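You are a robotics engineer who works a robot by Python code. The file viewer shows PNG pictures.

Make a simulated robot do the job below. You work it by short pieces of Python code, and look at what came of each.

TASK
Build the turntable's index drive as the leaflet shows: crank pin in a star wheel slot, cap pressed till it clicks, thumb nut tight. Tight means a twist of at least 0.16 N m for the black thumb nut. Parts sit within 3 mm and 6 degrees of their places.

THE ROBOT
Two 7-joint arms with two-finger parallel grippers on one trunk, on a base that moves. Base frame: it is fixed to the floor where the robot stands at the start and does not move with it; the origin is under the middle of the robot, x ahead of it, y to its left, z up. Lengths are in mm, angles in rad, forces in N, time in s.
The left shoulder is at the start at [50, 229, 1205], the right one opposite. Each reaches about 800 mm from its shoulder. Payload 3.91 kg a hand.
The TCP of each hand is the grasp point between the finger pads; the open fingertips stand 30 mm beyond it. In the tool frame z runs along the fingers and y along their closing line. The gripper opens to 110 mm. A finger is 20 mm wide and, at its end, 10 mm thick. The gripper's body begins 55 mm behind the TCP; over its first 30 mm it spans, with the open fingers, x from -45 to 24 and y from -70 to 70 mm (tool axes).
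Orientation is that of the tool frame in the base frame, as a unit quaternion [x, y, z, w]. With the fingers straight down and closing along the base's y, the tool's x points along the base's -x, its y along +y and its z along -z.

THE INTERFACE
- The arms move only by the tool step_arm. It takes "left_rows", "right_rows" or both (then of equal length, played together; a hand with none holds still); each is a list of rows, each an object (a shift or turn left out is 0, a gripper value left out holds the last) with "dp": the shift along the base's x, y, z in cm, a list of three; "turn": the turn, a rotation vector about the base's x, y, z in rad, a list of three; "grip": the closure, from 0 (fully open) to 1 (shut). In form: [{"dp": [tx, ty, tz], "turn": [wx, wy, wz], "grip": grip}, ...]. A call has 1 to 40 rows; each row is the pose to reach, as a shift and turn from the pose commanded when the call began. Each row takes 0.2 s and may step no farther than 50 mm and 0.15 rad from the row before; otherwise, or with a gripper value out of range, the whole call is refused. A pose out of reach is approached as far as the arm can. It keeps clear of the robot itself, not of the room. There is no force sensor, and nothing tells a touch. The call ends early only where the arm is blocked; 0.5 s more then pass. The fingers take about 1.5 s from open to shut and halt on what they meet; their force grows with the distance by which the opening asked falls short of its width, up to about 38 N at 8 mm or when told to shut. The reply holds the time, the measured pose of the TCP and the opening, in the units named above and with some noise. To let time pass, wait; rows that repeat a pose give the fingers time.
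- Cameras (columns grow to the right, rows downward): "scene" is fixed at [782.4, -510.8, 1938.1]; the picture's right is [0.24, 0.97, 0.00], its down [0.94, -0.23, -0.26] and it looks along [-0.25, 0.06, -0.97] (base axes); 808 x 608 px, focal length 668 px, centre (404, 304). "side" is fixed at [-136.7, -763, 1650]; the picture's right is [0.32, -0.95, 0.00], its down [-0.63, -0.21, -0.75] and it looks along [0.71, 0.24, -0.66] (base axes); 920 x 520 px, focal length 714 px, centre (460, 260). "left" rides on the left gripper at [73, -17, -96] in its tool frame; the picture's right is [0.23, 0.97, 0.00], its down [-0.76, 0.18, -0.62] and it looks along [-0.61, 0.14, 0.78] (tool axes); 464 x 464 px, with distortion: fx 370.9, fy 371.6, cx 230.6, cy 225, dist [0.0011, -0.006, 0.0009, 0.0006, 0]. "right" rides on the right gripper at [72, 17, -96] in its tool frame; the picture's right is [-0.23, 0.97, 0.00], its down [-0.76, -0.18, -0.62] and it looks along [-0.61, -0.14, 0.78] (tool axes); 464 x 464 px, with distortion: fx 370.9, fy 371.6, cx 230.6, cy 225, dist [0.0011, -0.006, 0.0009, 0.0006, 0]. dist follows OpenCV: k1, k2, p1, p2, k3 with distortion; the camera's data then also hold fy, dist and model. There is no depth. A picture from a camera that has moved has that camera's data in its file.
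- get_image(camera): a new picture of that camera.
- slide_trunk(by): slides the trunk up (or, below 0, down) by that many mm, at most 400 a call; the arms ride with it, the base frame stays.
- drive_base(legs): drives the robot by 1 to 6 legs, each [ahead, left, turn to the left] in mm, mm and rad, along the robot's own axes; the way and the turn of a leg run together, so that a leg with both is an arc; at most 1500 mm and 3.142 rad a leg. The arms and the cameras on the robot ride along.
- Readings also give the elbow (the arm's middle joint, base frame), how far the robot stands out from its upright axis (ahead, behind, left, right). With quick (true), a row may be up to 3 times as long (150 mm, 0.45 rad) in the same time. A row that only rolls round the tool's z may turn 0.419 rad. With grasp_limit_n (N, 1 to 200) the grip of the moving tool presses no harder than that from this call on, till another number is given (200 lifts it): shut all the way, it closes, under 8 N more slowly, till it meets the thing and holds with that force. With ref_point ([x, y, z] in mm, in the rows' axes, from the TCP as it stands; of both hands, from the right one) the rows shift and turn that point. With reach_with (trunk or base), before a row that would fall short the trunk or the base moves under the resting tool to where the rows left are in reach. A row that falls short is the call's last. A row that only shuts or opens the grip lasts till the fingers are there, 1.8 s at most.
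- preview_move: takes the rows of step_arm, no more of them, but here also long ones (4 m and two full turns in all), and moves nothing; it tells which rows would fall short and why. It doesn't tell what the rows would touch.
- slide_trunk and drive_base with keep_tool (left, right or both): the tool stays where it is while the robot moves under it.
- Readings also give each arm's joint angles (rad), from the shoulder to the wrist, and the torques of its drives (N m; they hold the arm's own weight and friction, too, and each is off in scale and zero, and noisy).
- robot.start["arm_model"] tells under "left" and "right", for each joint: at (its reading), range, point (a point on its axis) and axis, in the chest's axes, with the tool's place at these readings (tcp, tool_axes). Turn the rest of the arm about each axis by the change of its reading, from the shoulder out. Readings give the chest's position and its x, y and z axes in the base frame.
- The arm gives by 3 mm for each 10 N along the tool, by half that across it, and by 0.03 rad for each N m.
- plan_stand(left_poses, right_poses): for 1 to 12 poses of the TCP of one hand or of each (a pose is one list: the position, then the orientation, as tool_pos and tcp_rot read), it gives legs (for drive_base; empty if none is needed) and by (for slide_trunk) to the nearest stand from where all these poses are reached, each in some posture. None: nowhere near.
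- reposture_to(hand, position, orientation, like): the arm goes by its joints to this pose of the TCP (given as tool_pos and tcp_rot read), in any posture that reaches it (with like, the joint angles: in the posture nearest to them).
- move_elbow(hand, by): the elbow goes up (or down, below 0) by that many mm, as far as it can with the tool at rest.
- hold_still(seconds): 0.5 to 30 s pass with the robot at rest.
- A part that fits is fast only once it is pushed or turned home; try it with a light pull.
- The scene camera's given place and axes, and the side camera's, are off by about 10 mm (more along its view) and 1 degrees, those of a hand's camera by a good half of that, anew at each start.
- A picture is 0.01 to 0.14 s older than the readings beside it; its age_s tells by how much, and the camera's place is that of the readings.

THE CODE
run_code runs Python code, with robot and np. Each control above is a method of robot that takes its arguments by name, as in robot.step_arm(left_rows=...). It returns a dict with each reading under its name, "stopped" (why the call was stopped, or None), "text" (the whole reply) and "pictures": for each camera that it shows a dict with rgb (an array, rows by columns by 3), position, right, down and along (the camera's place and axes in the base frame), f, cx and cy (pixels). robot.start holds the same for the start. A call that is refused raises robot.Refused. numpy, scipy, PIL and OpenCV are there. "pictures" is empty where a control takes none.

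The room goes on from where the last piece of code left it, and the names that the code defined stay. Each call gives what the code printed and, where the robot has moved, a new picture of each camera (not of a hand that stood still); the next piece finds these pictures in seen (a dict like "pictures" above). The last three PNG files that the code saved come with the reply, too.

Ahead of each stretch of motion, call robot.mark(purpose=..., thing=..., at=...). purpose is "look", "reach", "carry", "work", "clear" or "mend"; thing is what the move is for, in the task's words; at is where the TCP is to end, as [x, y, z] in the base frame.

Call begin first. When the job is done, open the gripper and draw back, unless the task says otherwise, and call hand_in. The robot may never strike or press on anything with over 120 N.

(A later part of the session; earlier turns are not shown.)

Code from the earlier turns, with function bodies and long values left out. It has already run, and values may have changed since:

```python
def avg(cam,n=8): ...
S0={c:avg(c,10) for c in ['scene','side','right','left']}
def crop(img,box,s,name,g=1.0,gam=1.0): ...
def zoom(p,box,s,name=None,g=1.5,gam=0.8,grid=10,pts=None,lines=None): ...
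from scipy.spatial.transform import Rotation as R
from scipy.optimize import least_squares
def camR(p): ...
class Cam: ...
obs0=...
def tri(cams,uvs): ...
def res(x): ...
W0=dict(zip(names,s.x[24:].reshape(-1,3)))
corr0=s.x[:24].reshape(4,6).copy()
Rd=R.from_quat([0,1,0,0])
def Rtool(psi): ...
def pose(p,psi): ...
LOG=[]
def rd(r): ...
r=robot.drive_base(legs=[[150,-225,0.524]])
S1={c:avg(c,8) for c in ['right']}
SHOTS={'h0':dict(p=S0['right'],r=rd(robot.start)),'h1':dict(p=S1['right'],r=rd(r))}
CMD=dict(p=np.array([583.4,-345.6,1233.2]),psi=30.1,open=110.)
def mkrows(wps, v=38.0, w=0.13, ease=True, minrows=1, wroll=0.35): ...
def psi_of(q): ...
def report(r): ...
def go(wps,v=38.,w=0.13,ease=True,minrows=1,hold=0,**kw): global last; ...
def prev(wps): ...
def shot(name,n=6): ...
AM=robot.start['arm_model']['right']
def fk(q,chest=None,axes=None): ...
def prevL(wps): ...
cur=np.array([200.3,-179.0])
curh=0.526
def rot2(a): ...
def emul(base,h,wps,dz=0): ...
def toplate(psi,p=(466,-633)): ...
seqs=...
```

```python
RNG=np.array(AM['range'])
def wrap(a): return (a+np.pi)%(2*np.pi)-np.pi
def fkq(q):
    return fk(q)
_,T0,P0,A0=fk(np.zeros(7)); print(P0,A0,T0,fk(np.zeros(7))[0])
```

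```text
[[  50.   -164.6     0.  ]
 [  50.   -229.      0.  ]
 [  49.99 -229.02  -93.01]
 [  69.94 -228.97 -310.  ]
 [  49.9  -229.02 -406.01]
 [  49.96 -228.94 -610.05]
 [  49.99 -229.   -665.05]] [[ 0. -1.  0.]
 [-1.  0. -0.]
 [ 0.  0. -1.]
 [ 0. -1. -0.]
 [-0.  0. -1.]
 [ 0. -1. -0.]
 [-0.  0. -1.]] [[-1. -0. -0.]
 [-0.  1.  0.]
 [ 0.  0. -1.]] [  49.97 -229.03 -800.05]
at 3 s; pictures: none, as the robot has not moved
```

```python
from scipy.optimize import brentq
Sh=np.array([50,-229,0.]); ev=np.array([20,0,-310.]); fv=np.array([-20,0,-300.])
def wloc(q4): return ev+R.from_euler('y',-q4).apply(fv)
def ik(p,psi,base,h,zc=1204.8,sw=np.radians(np.arange(-180,180,5))):
    Rb=R.from_euler('z',h); W=Rb.inv().apply(np.array(p,float)+[0,0,190]-np.r_[base,zc])-Sh; Rt=Rb.inv()*Rtool(psi)
    d=np.linalg.norm(W)
    if d>610 or d<227: return None
    q4=brentq(lambda a:np.linalg.norm(wloc(a))-d,0.14,2.52); wl=wloc(q4)/d; n=W/d
    a=ev-wl*(ev@wl); a/=np.linalg.norm(a); L=np.array([wl,a,np.cross(wl,a)]).T
    up=np.array([0,0,1.])-n*n[2]; up/=np.linalg.norm(up); rt=np.cross(n,up)
    out=[]
    for s_ in sw:
        e=np.cos(s_)*up+np.sin(s_)*rt; R3=R.from_matrix(np.array([n,e,np.cross(n,e)]).T@L.T)
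        q123=-R3.as_euler('YXZ'); Rw=(R3*R.from_euler('y',-q4)).inv()*Rt*Rd.inv()
        w=-Rw.as_euler('ZYZ'); w=np.array([wrap(w[0]+np.pi),-w[1],wrap(w[2]+np.pi)])
        q=np.r_[q123,q4,w]; out.append((np.degrees(s_),q,np.minimum(q-RNG[:,0],RNG[:,1]-q).min(),Rb.apply(R3.apply(ev)+Sh)+np.r_[base,zc]))
    return out
def rngs(o,m=0.1):
    if o is None: return 'none'
    ok=[int(round(a[0])) for a in o if a[2]>m]; s=[]
    for a in ok:
        if s and a-s[-1][1]==5: s[-1][1]=a
        else: s.append([a,a])
    return s
keys={'crank':([639,-217,903],-18),'spacer':([533,-199,896],-30),'spacerhi':([533,-199,970],-30),'star':([821,-426,900],-35),'cap':([867,-305,897],-23),'nut':([629,-417,900],-45),'mid':([600,-450,1010],-70),'sq':([466,-633,945],-113),'sqhi':([466,-633,1010],-113),'post':([442,-692,945],-113),'post80':([442,-692,970],-80)}
for hd,us,vs in [(30,468,-182),(10,410,-190),(0,410,-190),(-10,410,-190),(0,400,-150),(-10,400,-150)]:
    h=np.radians(hd); sh=np.array([us*.918+vs*.396,-us*.396+vs*.918]); base=sh-rot2(h)@[50,-229]
    print('== head',hd,us,vs,'base',base,'u',base@[.918,-.396])
    for k,(p,psi) in keys.items(): print('    ',k,rngs(ik(p,psi,base,h)))
```

```text
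== head 30 468 -182 base [ 199.75 -179.08] u 254.28850624950627
     crank [[60, 125]]
     spacer [[60, 125]]
     spacerhi []
     star [[-105, -50], [65, 140]]
     cap [[55, 155]]
     nut [[-75, -30], [90, 125]]
     mid [[-110, -40], [-10, 0], [110, 110]]
     sq [[-115, -25]]
     sqhi [[-110, -45]]
     post [[-120, -35], [120, 120]]
     post80 [[-115, -30]]
== head 10 410 -190 base [ 212.13 -119.94] u 242.23598457488836
     crank [[50, 125]]
     spacer [[50, 125]]
     spacerhi [[45, 110]]
     star [[50, 155]]
     cap [[-155, -150], [45, 155]]
     nut [[-45, -45], [70, 125]]
     mid [[95, 110]]
     sq [[-15, 0], [110, 120]]
     sqhi [[-20, -5]]
     post [[-15, -5], [110, 120]]
     post80 [[-115, -20], [115, 115]]
== head 0 410 -190 base [ 251.14 -107.78] u 273.2274
     crank [[45, 125]]
     spacer [[45, 125]]
     spacerhi [[35, 110]]
     star [[50, 155]]
     cap [[-155, -150], [45, 155]]
     nut [[65, 125]]
     mid [[80, 110]]
     sq [[-15, 10], [105, 120]]
     sqhi [[-20, 0], [110, 110]]
     post [[-15, 5], [105, 120]]
     post80 [[-115, -20], [110, 115]]
== head -10 410 -190 base [ 291.67 -102.58] u 308.3688511502728
     crank [[40, 125]]
     spacer [[35, 125]]
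     spacerhi [[15, 110]]
     star [[45, 155]]
     cap [[40, 155]]
     nut [[60, 125]]
     mid [[70, 110]]
     sq [[-15, 20], [100, 120]]
     sqhi [[-20, 5], [105, 110]]
     post [[-15, 15], [100, 120]]
     post80 [[-115, -20], [5, 10], [105, 115]]
== head 0 400 -150 base [257.8 -67.1] u 263.23199999999997
     crank [[50, 125]]
     spacer [[55, 125]]
     spacerhi []
     star [[50, 155]]
     cap [[45, 155]]
     nut [[70, 125]]
     mid [[90, 110]]
     sq [[-15, 5], [105, 120]]
     sqhi [[-25, 0], [110, 110]]
     post [[-20, 5], [105, 120]]
     post80 [[-120, -20], [110, 120]]
== head -10 400 -150 base [298.33 -61.9 ] u 298.3734511502728
     crank [[45, 125]]
     spacer [[45, 125]]
     spacerhi []
     star [[45, 155]]
     cap [[45, 155]]
     nut [[65, 125]]
     mid [[75, 110]]
     sq [[-15, 20], [100, 120]]
     sqhi [[-25, 5], [105, 110]]
     post [[-20, 15], [100, 120]]
     post80 [[-120, -20], [5, 10], [100, 120]]
at 3 s; pictures: none, as the robot has not moved
```

```python
_q4=np.linspace(0.14,2.6,400); _d=np.array([np.linalg.norm(wloc(a)) for a in _q4])
SW=np.radians(np.arange(-30,150,3.))
def ik2(p,psi,base,h,zc=1204.8,branch=0):
    Rb=R.from_euler('z',h); W=Rb.inv().apply(np.array(p,float)+[0,0,190]-np.r_[base,zc])-Sh; Rt=Rb.inv()*Rtool(psi)
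    d=np.linalg.norm(W)
    if d>606 or d<205: return None
    q4=np.interp(-d,-_d,_q4); wl=wloc(q4); wl/=np.linalg.norm(wl); n=W/d
    a=ev-wl*(ev@wl); a/=np.linalg.norm(a); L=np.array([wl,a,np.cross(wl,a)]).T
    up=np.array([0,0,1.])-n*n[2]; up/=np.linalg.norm(up); rt=np.cross(n,up)
    e=np.cos(SW)[:,None]*up+np.sin(SW)[:,None]*rt
    R3=R.from_matrix(np.stack([np.tile(n,(len(SW),1)),e,np.cross(n,e)],-1)@L.T)
    q=-R3.as_euler('YXZ')
    if branch: q=np.c_[wrap(q[:,0]+np.pi),np.pi-q[:,1],wrap(q[:,2]+np.pi)]
    w=-((R3*R.from_euler('y',-q4)).inv()*Rt*Rd.inv()).as_euler('ZYZ')
    Q=np.c_[q,np.full(len(SW),q4),wrap(w[:,0]+np.pi),-w[:,1],wrap(w[:,2]+np.pi)]
    m=np.minimum(Q-RNG[:,0],RNG[:,1]-Q).min(1)
    return Q,m
import warnings; warnings.filterwarnings('ignore')
keys2=dict(keys); keys2.pop('post80'); keys2['caphi']=([867,-305,970],-23); keys2['nut']=([629,-417,900],-60); keys2['mid']=([610,-450,1000],-70)
import time; t0=time.time(); out=[]
for br in (0,1):
  for hd in ([-30,-20,-10,0] if br==0 else [10,20,30,40]):
    for us in (350,375,400,425):
      for vs in (-250,-200,-150,-100,-50):
        for dz in ([0,60] if br==0 else [0,-60,-120]):
            h=np.radians(hd); sh=np.array([us*.918+vs*.396,-us*.396+vs*.918]); base=sh-rot2(h)@[50,-229]
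            ms=[]
            for k,(p,psi) in keys2.items():
                o=ik2(p,psi,base,h,1204.8+dz,br); ms.append(-1 if o is None else o[1].max())
                if ms[-1]<0: break
            out.append((min(ms),br,hd,us,vs,dz,base.round(),round(base@[.918,-.396]),np.array(ms)))
out.sort(key=lambda a:-a[0]); print(time.time()-t0,list(keys2))
for br in (0,1):
    for a in [a for a in out if a[1]==br][:10]: print(a[1:])
c=Cam(S1['right'],corr0[2])
for n,uv in dict(spacer=(371,24),crank=(316,115),nut=(155,52),pulley=(245,146),star=(124,190),cap=(200,230)).items(): print(n,c.proj(W0[n])-uv)
```

```text
4.490510702133179 ['crank', 'spacer', 'spacerhi', 'star', 'cap', 'nut', 'mid', 'sq', 'sqhi', 'post', 'caphi']
(0, 0, 425, -250, 0, array([ 241., -169.]), 288, array([0.7 , 0.4 , 0.33, 0.73, 0.54, 0.49, 0.36, 0.26, 0.24, 0.32, 0.58]))
(0, -20, 425, -200, 60, array([ 342., -120.]), 362, array([0.63, 0.36, 0.23, 0.73, 0.34, 0.54, 0.36, 0.44, 0.37, 0.48, 0.41]))
(0, -10, 425, -200, 60, array([ 301., -118.]), 323, array([0.64, 0.36, 0.23, 0.8 , 0.51, 0.54, 0.36, 0.4 , 0.29, 0.38, 0.58]))
(0, 0, 425, -200, 60, array([ 261., -123.]), 288, array([0.64, 0.36, 0.23, 0.8 , 0.67, 0.54, 0.36, 0.33, 0.32, 0.37, 0.7 ]))
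(0, -10, 425, -250, 0, array([ 282., -164.]), 323, array([0.64, 0.4 , 0.33, 0.73, 0.37, 0.49, 0.36, 0.27, 0.22, 0.29, 0.42]))
(0, -10, 400, -200, 0, array([ 279., -108.]), 298, array([0.62, 0.29, 0.22, 0.72, 0.48, 0.53, 0.42, 0.34, 0.29, 0.33, 0.53]))
(0, 0, 400, -200, 0, array([ 238., -113.]), 263, array([0.62, 0.29, 0.22, 0.72, 0.6 , 0.53, 0.42, 0.31, 0.35, 0.37, 0.62]))
(0, -20, 400, -200, 0, array([ 319., -110.]), 337, array([0.62, 0.29, 0.22, 0.7 , 0.31, 0.53, 0.42, 0.45, 0.31, 0.41, 0.36]))
(0, -20, 425, -250, 0, array([ 322., -166.]), 362, array([0.49, 0.4 , 0.33, 0.64, 0.2 , 0.49, 0.36, 0.27, 0.24, 0.4 , 0.25]))
(0, -30, 425, -200, 60, array([ 382., -129.]), 402, array([0.5 , 0.36, 0.23, 0.57, 0.18, 0.54, 0.36, 0.44, 0.37, 0.61, 0.24]))
(1, 40, 350, -100, -120, array([ 96., -87.]), 123, array([0.49, 0.09, 0.13, 0.5 , 0.08, 0.46, 0.32, 0.19, 0.08, 0.28, 0.2 ]))
(1, 20, 400, -150, -120, array([182., -98.]), 206, array([0.34, 0.07, 0.11, 0.29, 0.04, 0.43, 0.48, 0.15, 0.16, 0.14, 0.1 ]))
(1, 30, 375, -150, -120, array([ 127., -113.]), 161, array([0.5 , 0.13, 0.17, 0.32, 0.02, 0.53, 0.45, 0.07, 0.09, 0.14, 0.11]))
(1, 40, 375, -100, -60, array([119., -97.]), 148, array([0.42, 0.04, 0.02, 0.61, 0.08, 0.44, 0.31, 0.23, 0.15, 0.29, 0.29]))
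(1, 40, 350, -50, -60, array([116., -41.]), 123, array([0.43, 0.04, 0.02, 0.42, 0.05, 0.39, 0.28, 0.33, 0.25, 0.29, 0.29]))
(1, 30, 375, -100, -120, array([147., -67.]), 161, array([0.4 , 0.02, 0.06, 0.46, 0.15, 0.54, 0.4 , 0.1 , 0.07, 0.21, 0.25]))
(1, 40, 375, -100, -120, array([119., -97.]), 148, array([0.4 , 0.02, 0.06, 0.62, 0.26, 0.4 , 0.28, 0.16, 0.05, 0.22, 0.4 ]))
(1, 20, 375, -100, -120, array([179., -42.]), 181, array([0.4 , 0.02, 0.06, 0.28, 0.06, 0.54, 0.48, 0.2 , 0.2 , 0.22, 0.13]))
(1, 30, 350, -50, -120, array([144., -11.]), 136, array([0.42, 0.02, 0.06, 0.36, 0.12, 0.51, 0.38, 0.24, 0.15, 0.34, 0.25]))
(1, 20, 350, -50, -120, array([176.,  14.]), 156, array([0.42, 0.02, 0.06, 0.2 , 0.05, 0.64, 0.47, 0.28, 0.26, 0.34, 0.14]))
spacer [2.36 0.16]
crank [ 2.94 -0.2 ]
nut [ 3.18 -0.3 ]
pulley [2.73 0.52]
star [1.98 0.37]
cap [1.39 1.07]
at 3 s; pictures: none, as the robot has not moved
```

```python
robot.mark(purpose='mend',thing='stand for crank and base plate',at=[490,-474,1233])
r=robot.drive_base(legs=[[52.5,27.8,-0.526]],keep_tool='left'); print(r['text']); LOG.append(rd(r)); last=r
CMD.update(p=np.array(r['right_tool_pos']),psi=psi_of(r['right_tcp_rot']))
base=np.array(r['chest position'][:2]); h=r['robot x, y, heading'][2]
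Q,m=ik2([639,-217,1000],-18,base,h,r['chest position'][2],0)
for i in range(0,len(SW),2):
    if m[i]>0.1: print(round(np.degrees(SW[i])),Q[i],round(m[i],2))
```

```text
time: 7.6
left_tool_pos: [516.7, -25.8, 1157.1]
left_tcp_rot: [-0.256, 0.967, -0.002, -0.002]
left_opening: 110.0
left_joint angles: [2.007, 0.71, -1.44, 2.297, -1.044, 1.648, -0.988]
left_joint torques: [8.91, -0.18, 5.2, -3.24, -0.04, -0.07, -0.05]
left_elbow: [518.5, 273.8, 1311.8]
right_tool_pos: [488.4, -476.8, 1233.1]
right_tcp_rot: [0.005, 1.0, 0.001, 0.0]
right_opening: 109.8
right_joint angles: [0.408, 2.042, 0.22, 2.201, -0.815, 1.785, -2.475]
right_joint torques: [3.72, 7.14, 4.66, -4.29, 0.05, 0.0, 0.05]
right_elbow: [247.9, -643.8, 1345.1]
trunk travel left (down, up): [-426.0, 77.0]
robot x, y, heading: [242.9, -138.5, -0.007]
stands out: [344.0, 295.0, 478.0, 577.0]
chest position: [242.6, -140.3, 1205.4]
chest axes: [[1.0, -0.0084, 0.0001], [0.0084, 1.0, -0.0002], [-0.0001, 0.0002, 1.0]]
36 [ 2.27  0.19 -2.44  1.93 -0.96  0.8  -1.66] 0.13
42 [ 2.21  0.25 -2.36  1.93 -1.06  0.87 -1.6 ] 0.2
48 [ 2.14  0.31 -2.28  1.93 -1.15  0.95 -1.55] 0.28
54 [ 2.07  0.36 -2.2   1.93 -1.23  1.03 -1.51] 0.37
60 [ 2.    0.4  -2.11  1.93 -1.3   1.12 -1.48] 0.46
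66 [ 1.92  0.44 -2.01  1.93 -1.37  1.2  -1.46] 0.55
72 [ 1.83  0.48 -1.91  1.93 -1.43  1.29 -1.44] 0.58
78 [ 1.74  0.5  -1.81  1.93 -1.49  1.37 -1.43] 0.58
84 [ 1.64  0.52 -1.7   1.93 -1.55  1.46 -1.43] 0.55
90 [ 1.54  0.52 -1.59  1.93 -1.6   1.55 -1.43] 0.46
96 [ 1.45  0.52 -1.48  1.93 -1.66  1.64 -1.43] 0.37
102 [ 1.35  0.51 -1.37  1.93 -1.72  1.72 -1.44] 0.28
108 [ 1.26  0.49 -1.26  1.93 -1.78  1.81 -1.46] 0.2
114 [ 1.17  0.46 -1.16  1.93 -1.85  1.89 -1.48] 0.11
at 8 s; pictures: scene, right, side
```

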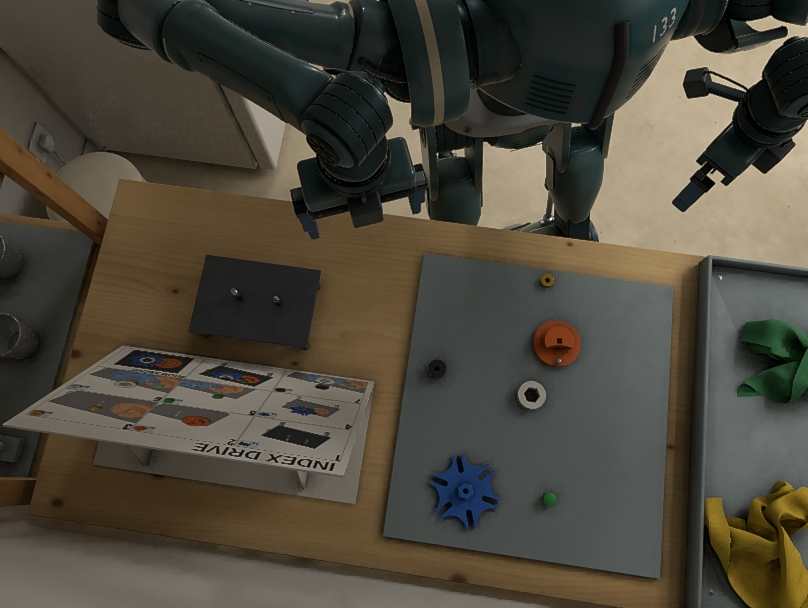

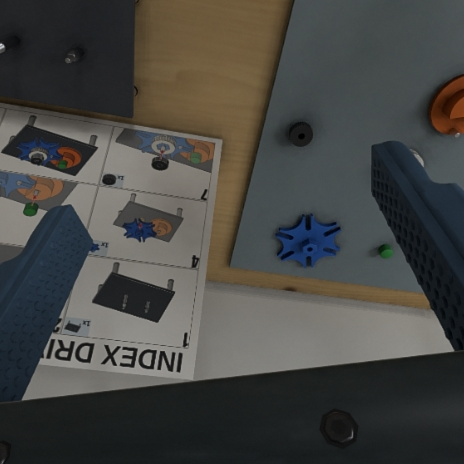

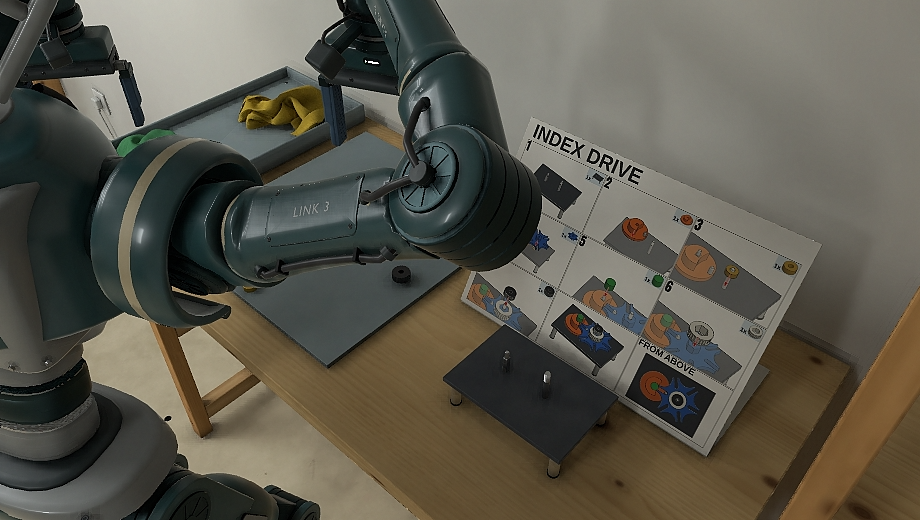

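```python
shot('h2',8)
q0=np.array(last['right_joint angles']); q1=np.array([1.74,0.5,-1.81,1.93,-1.49,1.37,-1.43])
for t in np.linspace(0,1,11):
    tcp,T,pts,ax=fk(q0+(q1-q0)*t,last['chest position'],last['chest axes']); print(round(t,1),tcp,T[:,2],'elbow',pts[3],'wrist',pts[5])
```

```text
0.0 [ 487.07 -477.38 1232.8 ] [-0. -0. -1.] elbow [ 248.87 -643.61 1345.94] wrist [ 487.33 -477.28 1422.8 ]
0.1 [ 506.39 -488.71 1206.94] [ 0.03  0.16 -0.99] elbow [ 255.35 -663.88 1298.86] wrist [ 500.63 -518.52 1394.5 ]
0.2 [ 529.76 -486.11 1177.62] [ 0.04  0.29 -0.96] elbow [ 274.32 -676.1  1254.13] wrist [ 521.76 -541.33 1359.24]
0.3 [ 555.64 -468.55 1148.32] [ 0.03  0.39 -0.92] elbow [ 304.38 -679.91 1215.43] wrist [ 549.83 -543.36 1322.88]
0.4 [ 581.11 -437.16 1121.72] [-0.    0.46 -0.89] elbow [ 343.11 -675.29 1185.87] wrist [ 581.46 -524.6  1290.4 ]
0.5 [ 602.8  -395.15 1098.84] [-0.05  0.49 -0.87] elbow [ 387.33 -662.52 1167.64] wrist [ 611.77 -487.44 1264.67]
0.6 [ 618.18 -347.49 1079.  ] [-0.09  0.47 -0.88] elbow [ 433.39 -642.18 1161.87] wrist [ 635.85 -436.34 1246.02]
0.7 [ 626.63 -300.21 1060.34] [-0.12  0.41 -0.91] elbow [ 477.59 -615.09 1168.56] wrist [ 650.19 -377.24 1232.42]
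0.8 [ 630.05 -259.46 1040.98] [-0.12  0.3  -0.95] elbow [ 516.48 -582.23 1186.61] wrist [ 653.8  -316.84 1220.55]
0.9 [ 632.62 -230.54 1020.43] [-0.08  0.16 -0.98] elbow [ 547.21 -544.71 1214.03] wrist [ 648.57 -261.65 1207.18]
1.0 [ 639.71 -217.01 1000.62] [ 0.01  0.   -1.  ] elbow [ 567.69 -503.67 1248.17] wrist [ 638.82 -217.19 1190.62]
at 8 s; pictures: none, as the robot has not moved
```

```python
robot.mark(purpose='reach',thing='crank',at=[639,-217,985])
r=robot.reposture_to(hand='right',position=[639,-217,985],orientation=[float(a) for a in Rtool(-18).as_quat()],like=[1.70,0.5,-1.81,1.93,-1.49,1.37,-1.43])
last=r; LOG.append(rd(r)); CMD.update(p=np.array([639,-217,985.]),psi=-18.); report(r); print(r['text'])
p=shot('h3',8); zoom(p,(0,0,464,464),3,'a.png',grid=20)
```

```text
t 11.5 stop None tcp [639.2, -218.3, 985.1] psi -17.83 tilt [-0.0023, -0.0017] open 109.8 | cmd [ 639. -217.  985.] -18.0
   q [1.665, 0.503, -1.785, 1.929, -1.552, 1.386, -1.422] tau [17.42, -0.19, 7.21, 0.42, 0.17, 0.07, 0.0] chest [243.2, -139.7, 1207.7]
time: 11.5
left_tool_pos: [516.8, -26.1, 1156.7]
left_tcp_rot: [-0.256, 0.967, -0.002, -0.003]
left_opening: 110.0
left_joint angles: [2.005, 0.71, -1.447, 2.3, -1.051, 1.641, -0.986]
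left_joint torques: [9.23, 0.12, 5.59, -3.34, 0.08, 0.04, -0.06]
left_elbow: [517.8, 273.2, 1315.1]
right_tool_pos: [639.2, -218.3, 985.1]
right_tcp_rot: [0.155, 0.988, -0.001, -0.001]
right_opening: 109.8
right_joint angles: [1.665, 0.503, -1.785, 1.929, -1.552, 1.386, -1.422]
right_joint torques: [17.42, -0.19, 7.21, 0.42, 0.17, 0.07, 0.0]
right_elbow: [569.7, -502.3, 1229.7]
trunk travel left (down, up): [-426.0, 77.0]
robot x, y, heading: [243.0, -138.6, -0.007]
stands out: [443.0, 295.0, 478.0, 423.0]
chest position: [243.2, -139.7, 1207.7]
chest axes: [[1.0, -0.0085, 0.0], [0.0085, 1.0, 0.0], [0.0, 0.0, 1.0]]
at 12 s; pictures: scene, right, side, a.png
```

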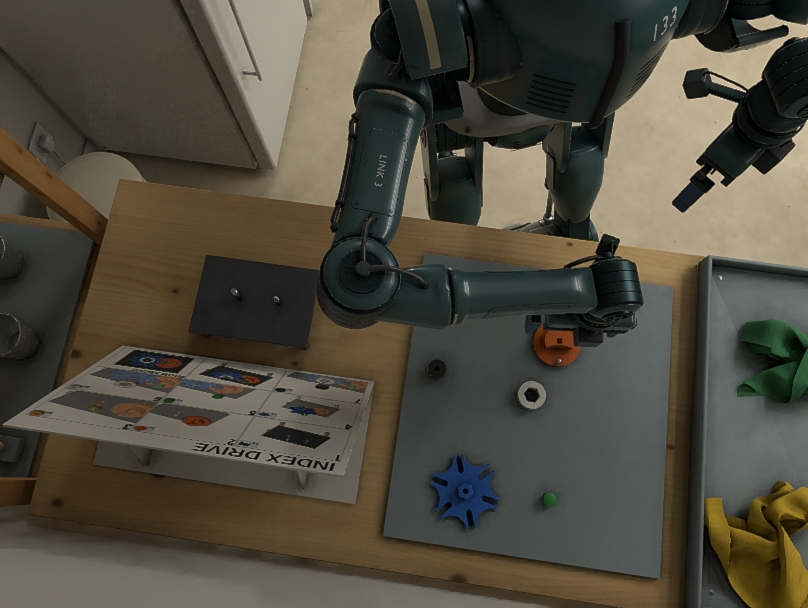

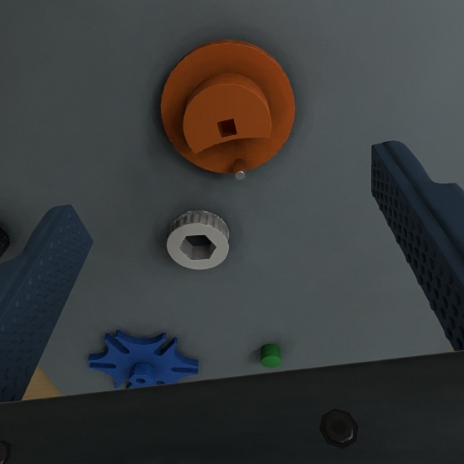

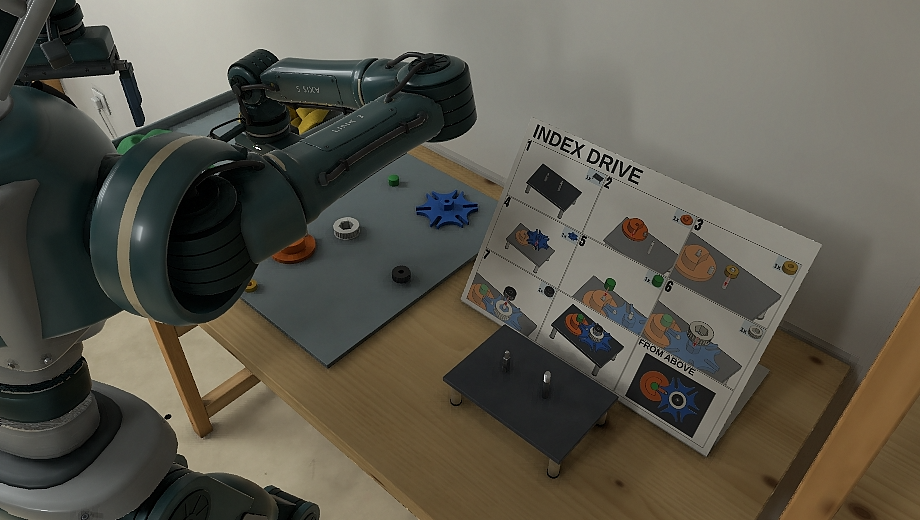

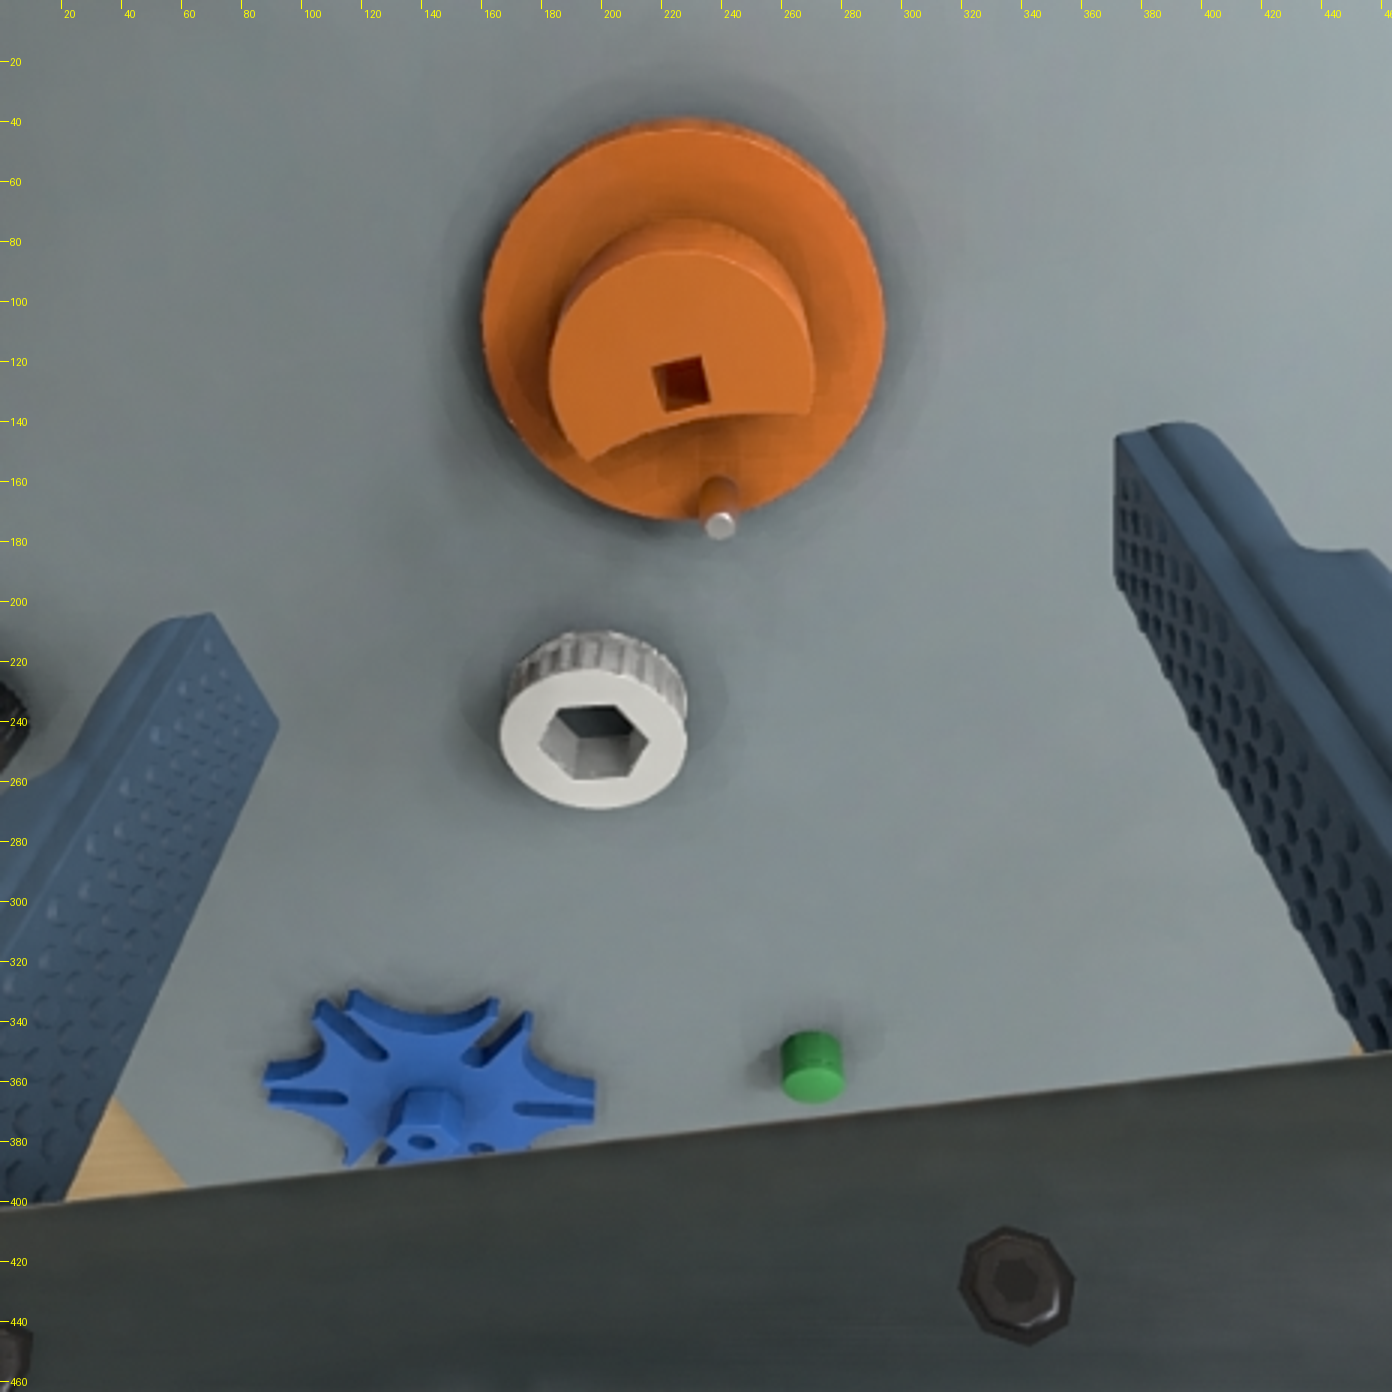

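```python
for k,sh_ in SHOTS.items():
    p=sh_['p']; rr=sh_['r']; M=R.from_quat(rr['right_tcp_rot']).as_matrix()
    print(k,M.T@(p['position']-np.array(rr['right_tool_pos'])), np.round((M.T@camR(p)).T,4).tolist())
lib='''
import numpy as np, cv2
from scipy.ndimage import map_coordinates, gaussian_filter
def circ(c,r,n=48,a0=0,a1=2*np.pi,end=False):
    a=np.linspace(a0,a1,n,endpoint=end); return np.c_[c[0]+r*np.cos(a),c[1]+r*np.sin(a)]
def seg(a,b,n): return np.array(a)+(np.array(b)-np.array(a))*np.linspace(0,1,n,endpoint=False)[:,None]
def ngon(c,af,k,a0,n=6):
    r=af/2/np.cos(np.pi/k); V=circ(c,r,k,a0+np.pi/k,a0+np.pi/k+2*np.pi)
    return np.vstack([seg(V[i],V[(i+1)%k],n) for i in range(k)])
def rect(L,W,n=30):
    V=np.array([[L/2,W/2],[-L/2,W/2],[-L/2,-W/2],[L/2,-W/2]]); return np.vstack([seg(V[i],V[(i+1)%4],n) for i in range(4)])
def r2(a): return np.array([[np.cos(a),-np.sin(a)],[np.sin(a),np.cos(a)]])
# a solid: (polygon, z0, z1, flags) flags: t top edge, b bottom edge, h hole (no occluder), s round side silhouettes
def geom(name,g):
    if name=='crank':
        Rh,Cc,Rc=g['cr_Rh'],63.,g['cr_Rc']; xi=(Rh**2-Rc**2+Cc**2)/(2*Cc); yi=np.sqrt(max(Rh**2-xi**2,1)); a=np.arctan2(yi,xi); b=np.arctan2(yi,Cc-xi)
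        hub=np.vstack([circ((0,0),Rh,50,a,2*np.pi-a),circ((Cc,0),Rc,24,np.pi+b,np.pi-b)])
        return [(circ((0,0),g['cr_R'],90),0,g['cr_h'],'tb'),(hub,g['cr_h'],g['cr_H'],'t'),(ngon((0,0),g['cr_sq'],4,0,6),0,g['cr_H'],'th'),(circ((g['cr_a'],0),g['cr_pr'],14),g['cr_h'],g['cr_ph'],'t')]
    if name=='star':
        Rt,w,ri,Rl,Cc=g['st_R'],g['st_w'],g['st_ri'],g['st_Rl'],63.
        xt=np.sqrt(Rt**2-w**2); xi=(Rt**2-Rl**2+Cc**2)/(2*Cc); yi=np.sqrt(max(Rt**2-xi**2,1)); a=np.arctan2(yi,xi); b=np.arctan2(yi,Cc-xi)
        arc=circ((Cc,0),Rl,16,np.pi+b,np.pi-b,True)@r2(np.pi/6).T
        one=np.vstack([seg((xt,-w),(ri,-w),8),circ((ri,0),w,5,-np.pi/2,-3*np.pi/2),seg((ri,w),(xt,w),8),[[xt,w]],arc])
        P=np.vstack([one@r2(k*np.pi/3).T for k in range(6)])
        return [(P,0,g['st_h'],'tb'),(ngon((0,0),g['st_af'],6,g['st_ha'],5),g['st_h'],g['st_H'],'t'),(circ((0,0),g['st_hr'],16),0,g['st_H'],'th')]
    if name=='pulley': return [(circ((0,0),g['pu_R'],60),0,g['pu_h'],'tb'),(ngon((0,0),g['pu_af'],6,0,7),0,g['pu_h'],'th')]
    if name=='spacer': return [(circ((0,0),g['sp_R'],40),0,g['sp_h'],'tb'),(circ((0,0),g['sp_hr'],18),0,g['sp_h'],'th')]
    if name=='nut': return [(circ((0,0),g['nu_R'],44),0,g['nu_h'],'tb'),(circ((0,0),g['nu_hr'],16),0,g['nu_h'],'th')]
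    if name=='cap': return [(circ((0,0),g['ca_R'],36),0,g['ca_h'],'tb')]
    if name=='plate': return [(rect(g['pl_L'],g['pl_W'],36),-g['pl_t'],0,'tb')]
    if name=='mat': return [(rect(g['ma_L'],g['ma_W'],40),-g['ma_t'],0,'tb')]
def edges(sol):
    P=[];T=[];O=[]
    for i,(pg,z0,z1,fl) in enumerate(sol):
        nx=np.roll(pg,-1,0); m=(pg+nx)/2; t=nx-pg
        for f,z in (('t',z1),('b',z0)):
            if f in fl: P.append(np.c_[m,np.full(len(m),z)]); T.append(np.c_[t,np.zeros(len(m))]); O.append(np.full(len(m),2*i+(f=='b')))
    return np.vstack(P),np.vstack(T),np.concatenate(O)
def inpoly(pg,Q):
    x,y=Q[:,0:1],Q[:,1:2]; a=pg[None]; b=np.roll(pg,-1,0)[None]
    c=((a[...,1]>y)!=(b[...,1]>y))&(x<(b[...,0]-a[...,0])*(y-a[...,1])/(b[...,1]-a[...,1]+1e-12)+a[...,0])
    return c.sum(1)%2==1
def occluded(sol,P,cam):
    oc=np.zeros(len(P),bool)
    for pg,z0,z1,fl in sol:
        if 'h' in fl: continue
        for z in np.linspace(z0+.3,z1,7):
            k=(z-P[:,2])/(cam[2]-P[:,2]); m=(z>P[:,2]+.25)&~oc
            if m.any(): Q=P[m,:2]+k[m,None]*(cam[:2]-P[m,:2]); oc[np.where(m)[0][inpoly(pg,Q)]]=True
    return oc
def findedge(img,uv,n,r,thr=3.):
    s=np.arange(-r-1,r+1.01,.25); X=uv[:,None]+n[:,None]*s[None,:,None]; t=np.c_[-n[:,1],n[:,0]]
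    V=0
    for o in (-.8,0,.8):
        Y=X+o*t[:,None]; V=V+np.stack([map_coordinates(img[...,c],[Y[...,1],Y[...,0]],order=1,mode='nearest') for c in range(3)],-1)/3
    G=np.linalg.norm(V[:,4:]-V[:,:-4],axis=-1); ss=s[2:-2]
    pk=np.zeros_like(G); mid=(G[:,1:-1]>=G[:,:-2])&(G[:,1:-1]>G[:,2:]); pk[:,1:-1]=G[:,1:-1]*mid
    sc=pk*np.exp(-.5*(ss/(r*.8))**2); i=sc.argmax(1); ar=np.arange(len(i)); ok=(pk[ar,i]>thr)&(np.abs(ss[i])<=r)
    i=np.clip(i,2,len(ss)-3); a,b,c=G[ar,i-2],G[ar,i],G[ar,i+2]; d=np.clip((a-c)/(2*(a-2*b+c)-1e-9),-1,1)*.5
    return ss[i]+d,ok,G[ar,i]
'''
open('lib1.py','w').write(lib); exec(lib)
zoom(SHOTS['h2']['p'],(0,20,150,130),9,'a.png',g=2)
zoom(SHOTS['h2']['p'],(260,110,410,280),8,'b.png',g=2)
zoom(SHOTS['h1']['p'],(70,0,400,250),4.5,'c.png',g=2,grid=20)
```

```text
h0 [ 73.1   17.49 -96.07] [[-0.2261, 0.9741, 0.0028], [-0.7629, -0.1753, -0.6223], [-0.6057, -0.1429, 0.7828]]
h1 [ 74.04  17.16 -95.21] [[-0.2274, 0.9738, 0.0027], [-0.7631, -0.1765, -0.6218], [-0.605, -0.1435, 0.7832]]
h2 [ 74.47  16.85 -96.87] [[-0.2255, 0.9742, 0.0036], [-0.7626, -0.1742, -0.6229], [-0.6062, -0.1432, 0.7823]]
h3 [ 73.93  18.17 -95.12] [[-0.2285, 0.9736, -0.0013], [-0.7602, -0.1792, -0.6245], [-0.6082, -0.1416, 0.781]]
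at 12 s; pictures: a.png, b.png, c.png
```

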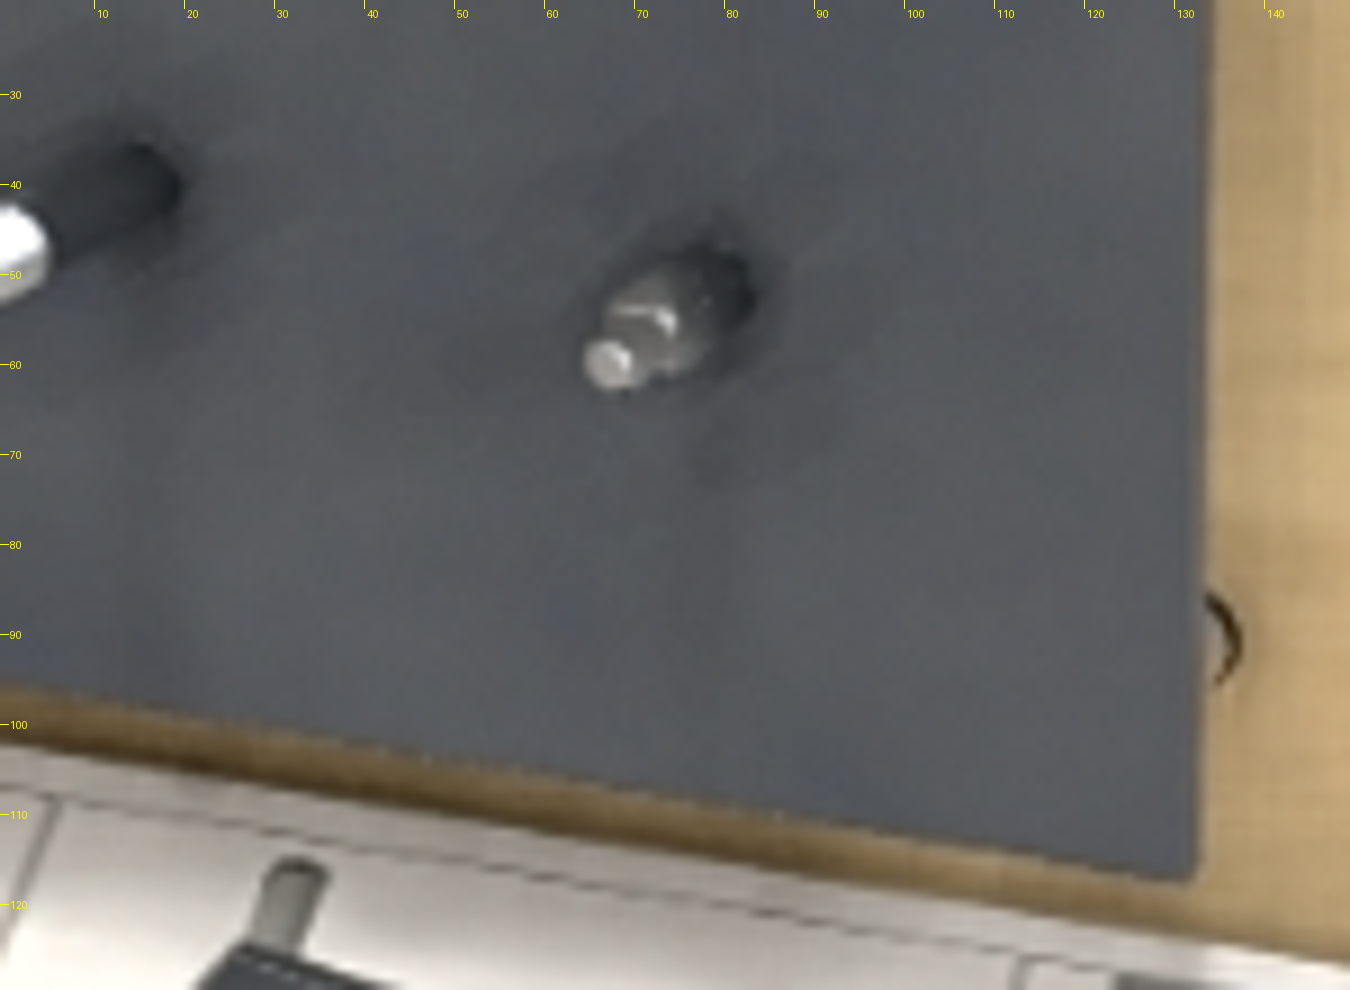

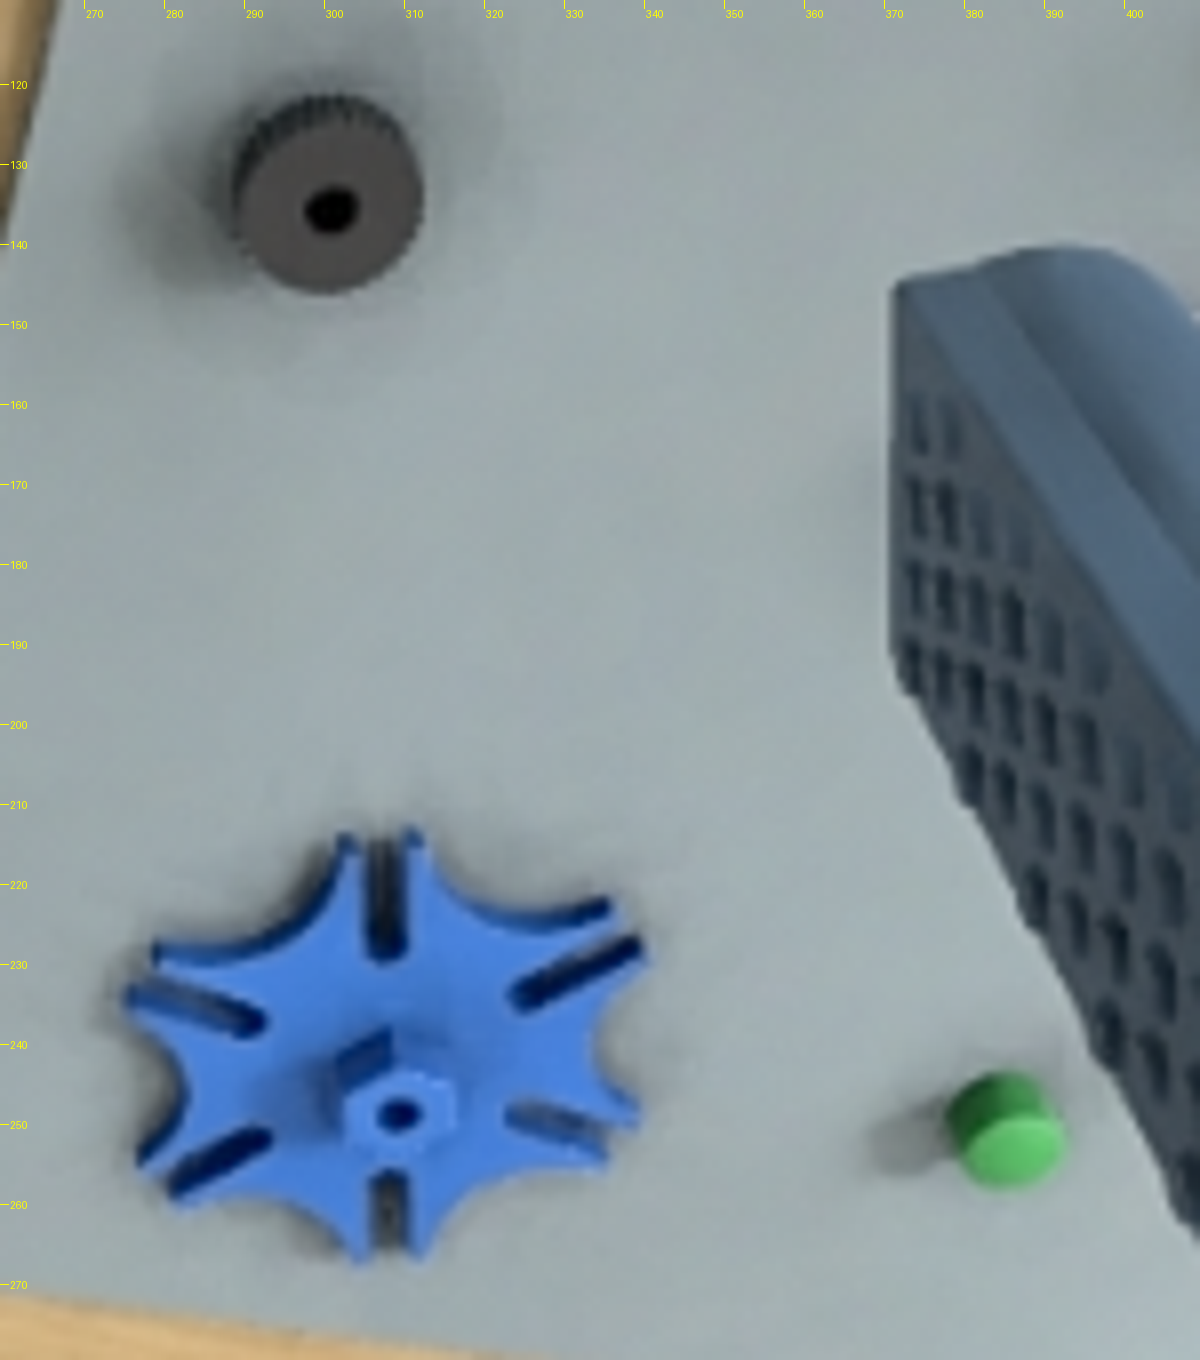

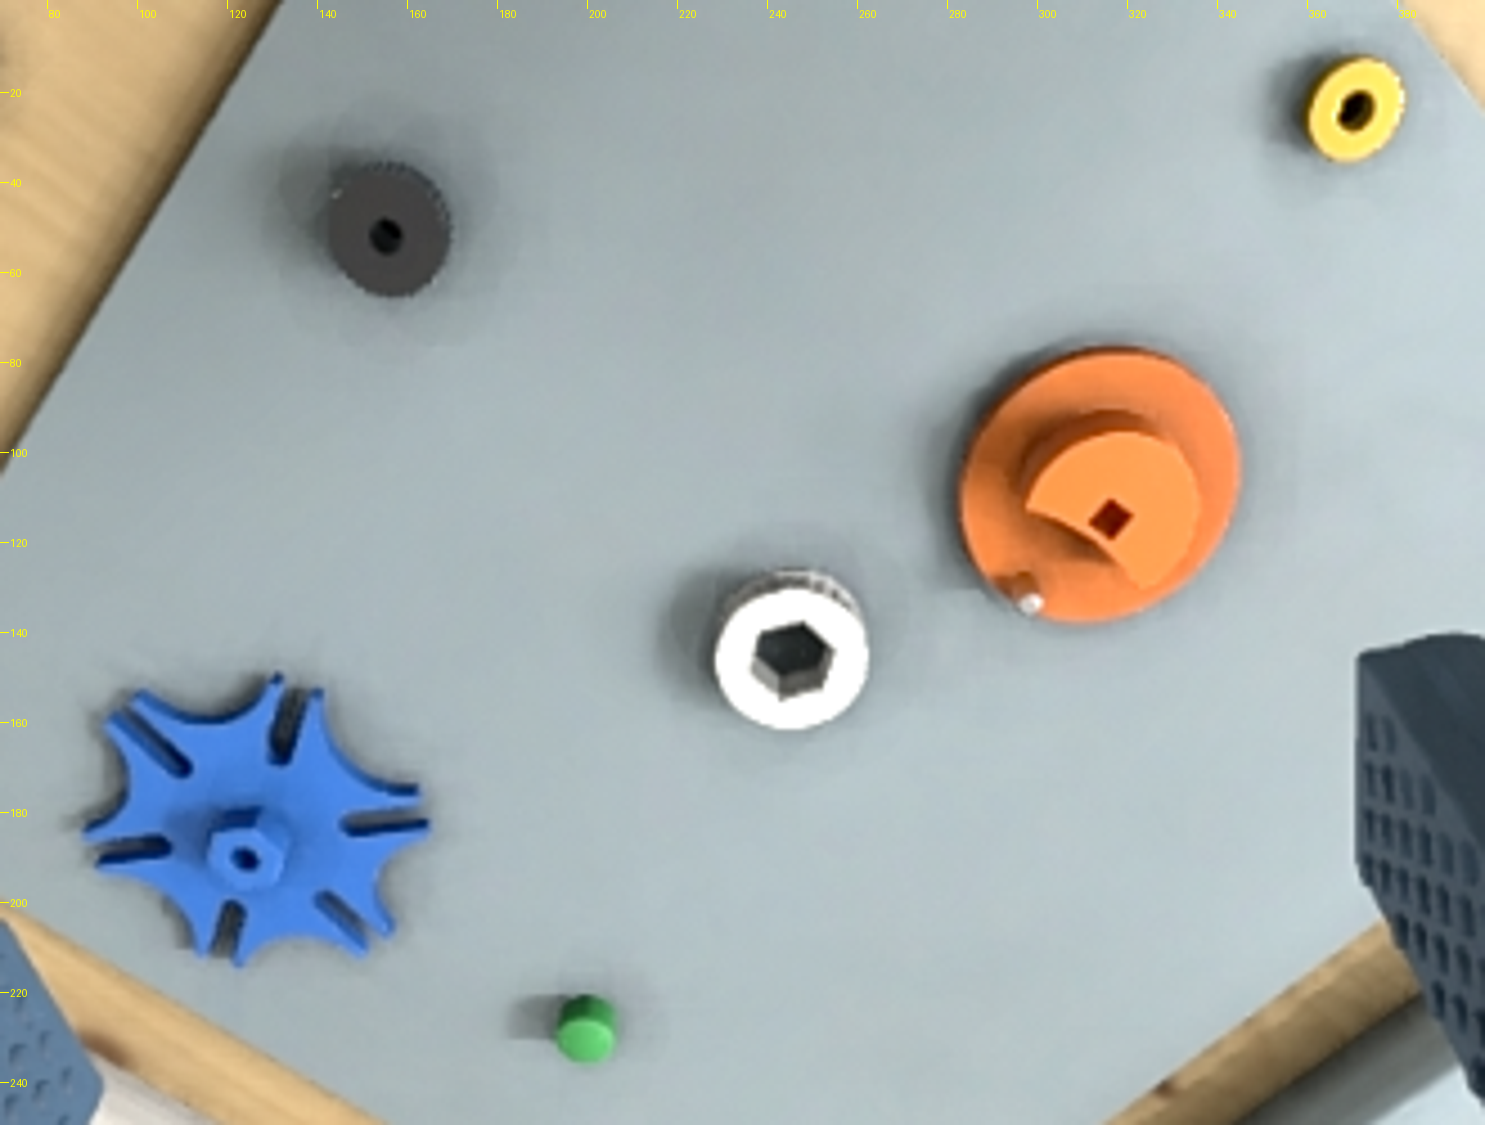

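```python
import copy
def nominal():
    ts=[];Rs=[]
    for k,s_ in SHOTS.items():
        p=s_['p']; rr=s_['r']; M=R.from_quat(rr['right_tcp_rot']).as_matrix()
        ts.append(M.T@(p['position']-np.array(rr['right_tool_pos']))); Rs.append(M.T@camR(p))
    return np.mean(ts,0),R.from_matrix(np.array(Rs)).mean().as_matrix()
NT,NR=nominal()
IMG={'scene':S0['scene'],'side':S0['side']}
def img_of(k): return IMG[k] if k in IMG else SHOTS[k]['p']
G=dict(cr_R=38,cr_h=7,cr_Rh=23,cr_Rc=56,cr_H=26,cr_sq=8.8,cr_a=31.5,cr_pr=3,cr_ph=22,
 st_R=54.6,st_w=4,st_ri=31.5,st_Rl=24,st_h=8,st_af=21,st_H=21,st_ha=np.pi/6,st_hr=4.3,
 pu_R=22,pu_h=16,pu_af=22,sp_R=11,sp_h=9.5,sp_hr=4.3,nu_R=14.5,nu_h=16,nu_hr=3.6,ca_R=10,ca_h=14,pl_L=190,pl_W=130,pl_t=4,ma_L=458,ma_W=420,ma_t=3)
V={k:np.array([float(v)]) for k,v in G.items()}
V.update(scene=corr0[0].copy(),side=corr0[1].copy(),mount=corr0[2].copy(),matz=np.array([865.]),fing=np.array([10.,0,30.]))
for k in SHOTS: V['n_'+k]=np.zeros(6)
for n in ['spacer','crank','pin','nut','pulley','star','cap','A','B','C','D','sq','post']: V['X_'+n]=W0[n].copy()
PTS=[]
for n in ['spacer','crank','pin','nut','pulley','star','cap','A','B','C','D','sq','post']:
    for c,uv in obs0[n].items(): PTS.append((n,'h0' if c=='right' else c,np.array(uv)))
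for k,dd in dict(h1=dict(spacer=(370.6,23.7),nut=(155.3,51.9),crank=(316.2,114.8),pin=(298.6,133.3),pulley=(245.5,146.4),star=(123.9,190.4),cap=(199.7,230.6)),
 h2=dict(nut=(301,135.75),star=(309.25,248.75),cap=(386.1,253.6),sq=(67.1,59.9),C=(132.4,117.5)),
 h3=dict(crank=(226.5,127.5),pin=(239.5,174.8),pulley=(197.5,246.8),star=(140.2,380.2),cap=(270.5,360.8))).items():
    for n,uv in dd.items(): PTS.append((n,k,np.array(uv)))
_cc={}
def cam_of(k,V):
    if k not in _cc: _cc[k]=Cam(img_of(k))
    c=_cc[k]
    if k in IMG: return c.set(V[k if k in V else k.split('_')[0]])
    return c.set(V['mount']+V.get('n_'+k,0))
def toolcam(V):
    p=dict(SHOTS['h0']['p']); p.update(position=NT,right=NR[:,0],down=NR[:,1],along=NR[:,2]); return Cam(p,V['mount'])
FC=[((1,-1),(70.5,204)),((-1,-1),(92.8,240.7)),((1,1),(371,144.6)),((-1,1),(370.8,193))]
def fingres(V):
    c=toolcam(V); w,dy,z=V['fing']
    return np.concatenate([(c.proj([sx*w,sy*(54.9+dy),z])-uv)/0.8 for (sx,sy),uv in FC]+[(V['fing']-[10,0,30])/[1,.7,.7]])
def priors(V,free):
    r=[]
    for k in free:
        if k in('scene','side'): r+=[V[k]/[6,6,12,.011,.011,.011]]
        if k=='mount': r+=[V[k]/[3.5,3.5,6,.006,.006,.006]]
        if k.startswith('n_'): r+=[V[k]/NSIG]
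    return np.concatenate(r) if r else np.zeros(0)
NSIG=np.array([.4,.4,.4,.0015,.0015,.0015])
def solve(V,free,fun,**kw):
    sz=[len(V[k]) for k in free]; ix=np.r_[0,np.cumsum(sz)]
    def un(x):
        U=dict(V)
        for i,k in enumerate(free): U[k]=x[ix[i]:ix[i+1]]
        return U
    s=least_squares(lambda x:fun(un(x)),np.concatenate([V[k] for k in free]),x_scale='jac',**kw)
    U=un(s.x); 
    try: sd=un(np.sqrt(np.diag(np.linalg.pinv(s.jac.T@s.jac))))
    except Exception: sd=None
    return {k:np.array(v) for k,v in U.items()},s,sd
def ptres(V):
    cs={k:cam_of(k,V) for k in set(p[1] for p in PTS)}
    return np.concatenate([(cs[k].proj(V['X_'+n])-uv)/0.35 for n,k,uv in PTS])
free=['scene','side','mount','fing']+[k for k in V if k[:2] in('n_','X_')]
for usef in (0,1):
    U,s,sd=solve(V,free,lambda V:np.r_[ptres(V),priors(V,free),fingres(V)*(1 if usef else 0.001)],loss='soft_l1')
    print('cost',s.cost,'mount',U['mount']*[1,1,1,57.3,57.3,57.3],sd['mount']*[1,1,1,57.3,57.3,57.3],U['fing'],'fres',fingres(U)[:8]*.8)
    for k in SHOTS: print(k,U['n_'+k]*[1,1,1,1e3,1e3,1e3])
    for k in U:
        if k[:2]=='X_': print(k,U[k],sd[k])
V=U
```

```text
cost 15.28159046796458 mount [ 3.99 -2.8  -1.7   0.23 -0.21 -0.17] [1.73 3.05 3.84 0.16 0.16 0.19] [ 9.87  1.35 22.25] fres [ 4.22 -1.12  4.45 -0.07  2.83 -1.7   2.76 -2.77]
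h0 [-0.07 -0.01 -0.08 -0.11 -0.32 -0.25]
h1 [-0.02  0.05 -0.19 -0.42 -0.54  0.41]
h2 [ 0.12 -0.11  0.25  0.8   0.23  0.06]
h3 [ 0.    0.03  0.03  0.02  0.41 -0.4 ]
X_spacer [ 537.08 -199.72  876.44] [1.63 1.64 4.94]
X_crank [ 642.31 -218.05  893.21] [1.56 1.6  4.95]
X_pin [ 672.62 -227.74  889.53] [1.59 1.62 4.96]
X_nut [ 631.7  -417.77  884.01] [1.66 1.67 4.82]
X_pulley [ 711.95 -284.88  882.86] [1.6  1.67 4.89]
X_star [ 824.02 -428.53  888.64] [1.78 1.79 4.89]
X_cap [ 869.99 -307.66  880.95] [1.82 1.77 5.  ]
X_A [ 356.39 -730.74  910.14] [2.2  2.08 4.86]
X_B [ 432.33 -557.64  908.73] [1.86 1.81 4.73]
X_C [ 549.91 -609.51  909.71] [1.9  1.82 4.8 ]
X_D [ 473.55 -782.7   909.23] [2.22 2.05 4.84]
X_sq [ 468.17 -633.98  948.44] [1.89 1.81 4.7 ]
X_post [ 443.62 -692.38  956.86] [1.97 1.87 4.7 ]
cost 19.596952445477925 mount [ 5.61 -8.52  6.62  0.12 -0.31 -0.39] [0.46 0.59 2.17 0.13 0.16 0.14] [ 9.73  0.7  29.82] fres [-0.11 -0.16  0.43  0.87 -0.1   0.19 -0.04 -0.85]
h0 [-0.09 -0.01 -0.06  0.08 -0.54 -0.06]
h1 [-0.08  0.08 -0.17 -0.39 -1.19  0.5 ]
h2 [ 0.15 -0.02  0.19  0.13  0.6   0.13]
h3 [ 0.   -0.08 -0.    0.34  0.46 -0.39]
X_spacer [ 538.41 -199.54  866.08] [1.22 0.97 2.37]
X_crank [ 643.7  -217.64  883.  ] [1.14 0.88 2.36]
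X_pin [ 674.05 -227.28  879.37] [1.2  0.92 2.37]
X_nut [ 633.39 -417.52  874.43] [1.21 1.06 2.2 ]
X_pulley [ 713.51 -284.43  872.9 ] [1.2  1.03 2.26]
X_star [ 825.94 -427.98  879.18] [1.34 1.28 2.29]
X_cap [ 871.81 -306.95  870.98] [1.46 1.21 2.45]
X_A [ 358.71 -730.95  901.24] [1.62 1.56 2.43]
X_B [ 434.26 -557.68  899.53] [1.33 1.22 2.12]
X_C [ 551.94 -609.36  900.78] [1.36 1.28 2.26]
X_D [ 475.9  -782.77  900.71] [1.64 1.57 2.42]
X_sq [ 470.21 -633.84  939.55] [1.33 1.24 2.12]
X_post [ 445.73 -692.32  948.22] [1.42 1.35 2.11]
at 12 s; pictures: none, as the robot has not moved
```

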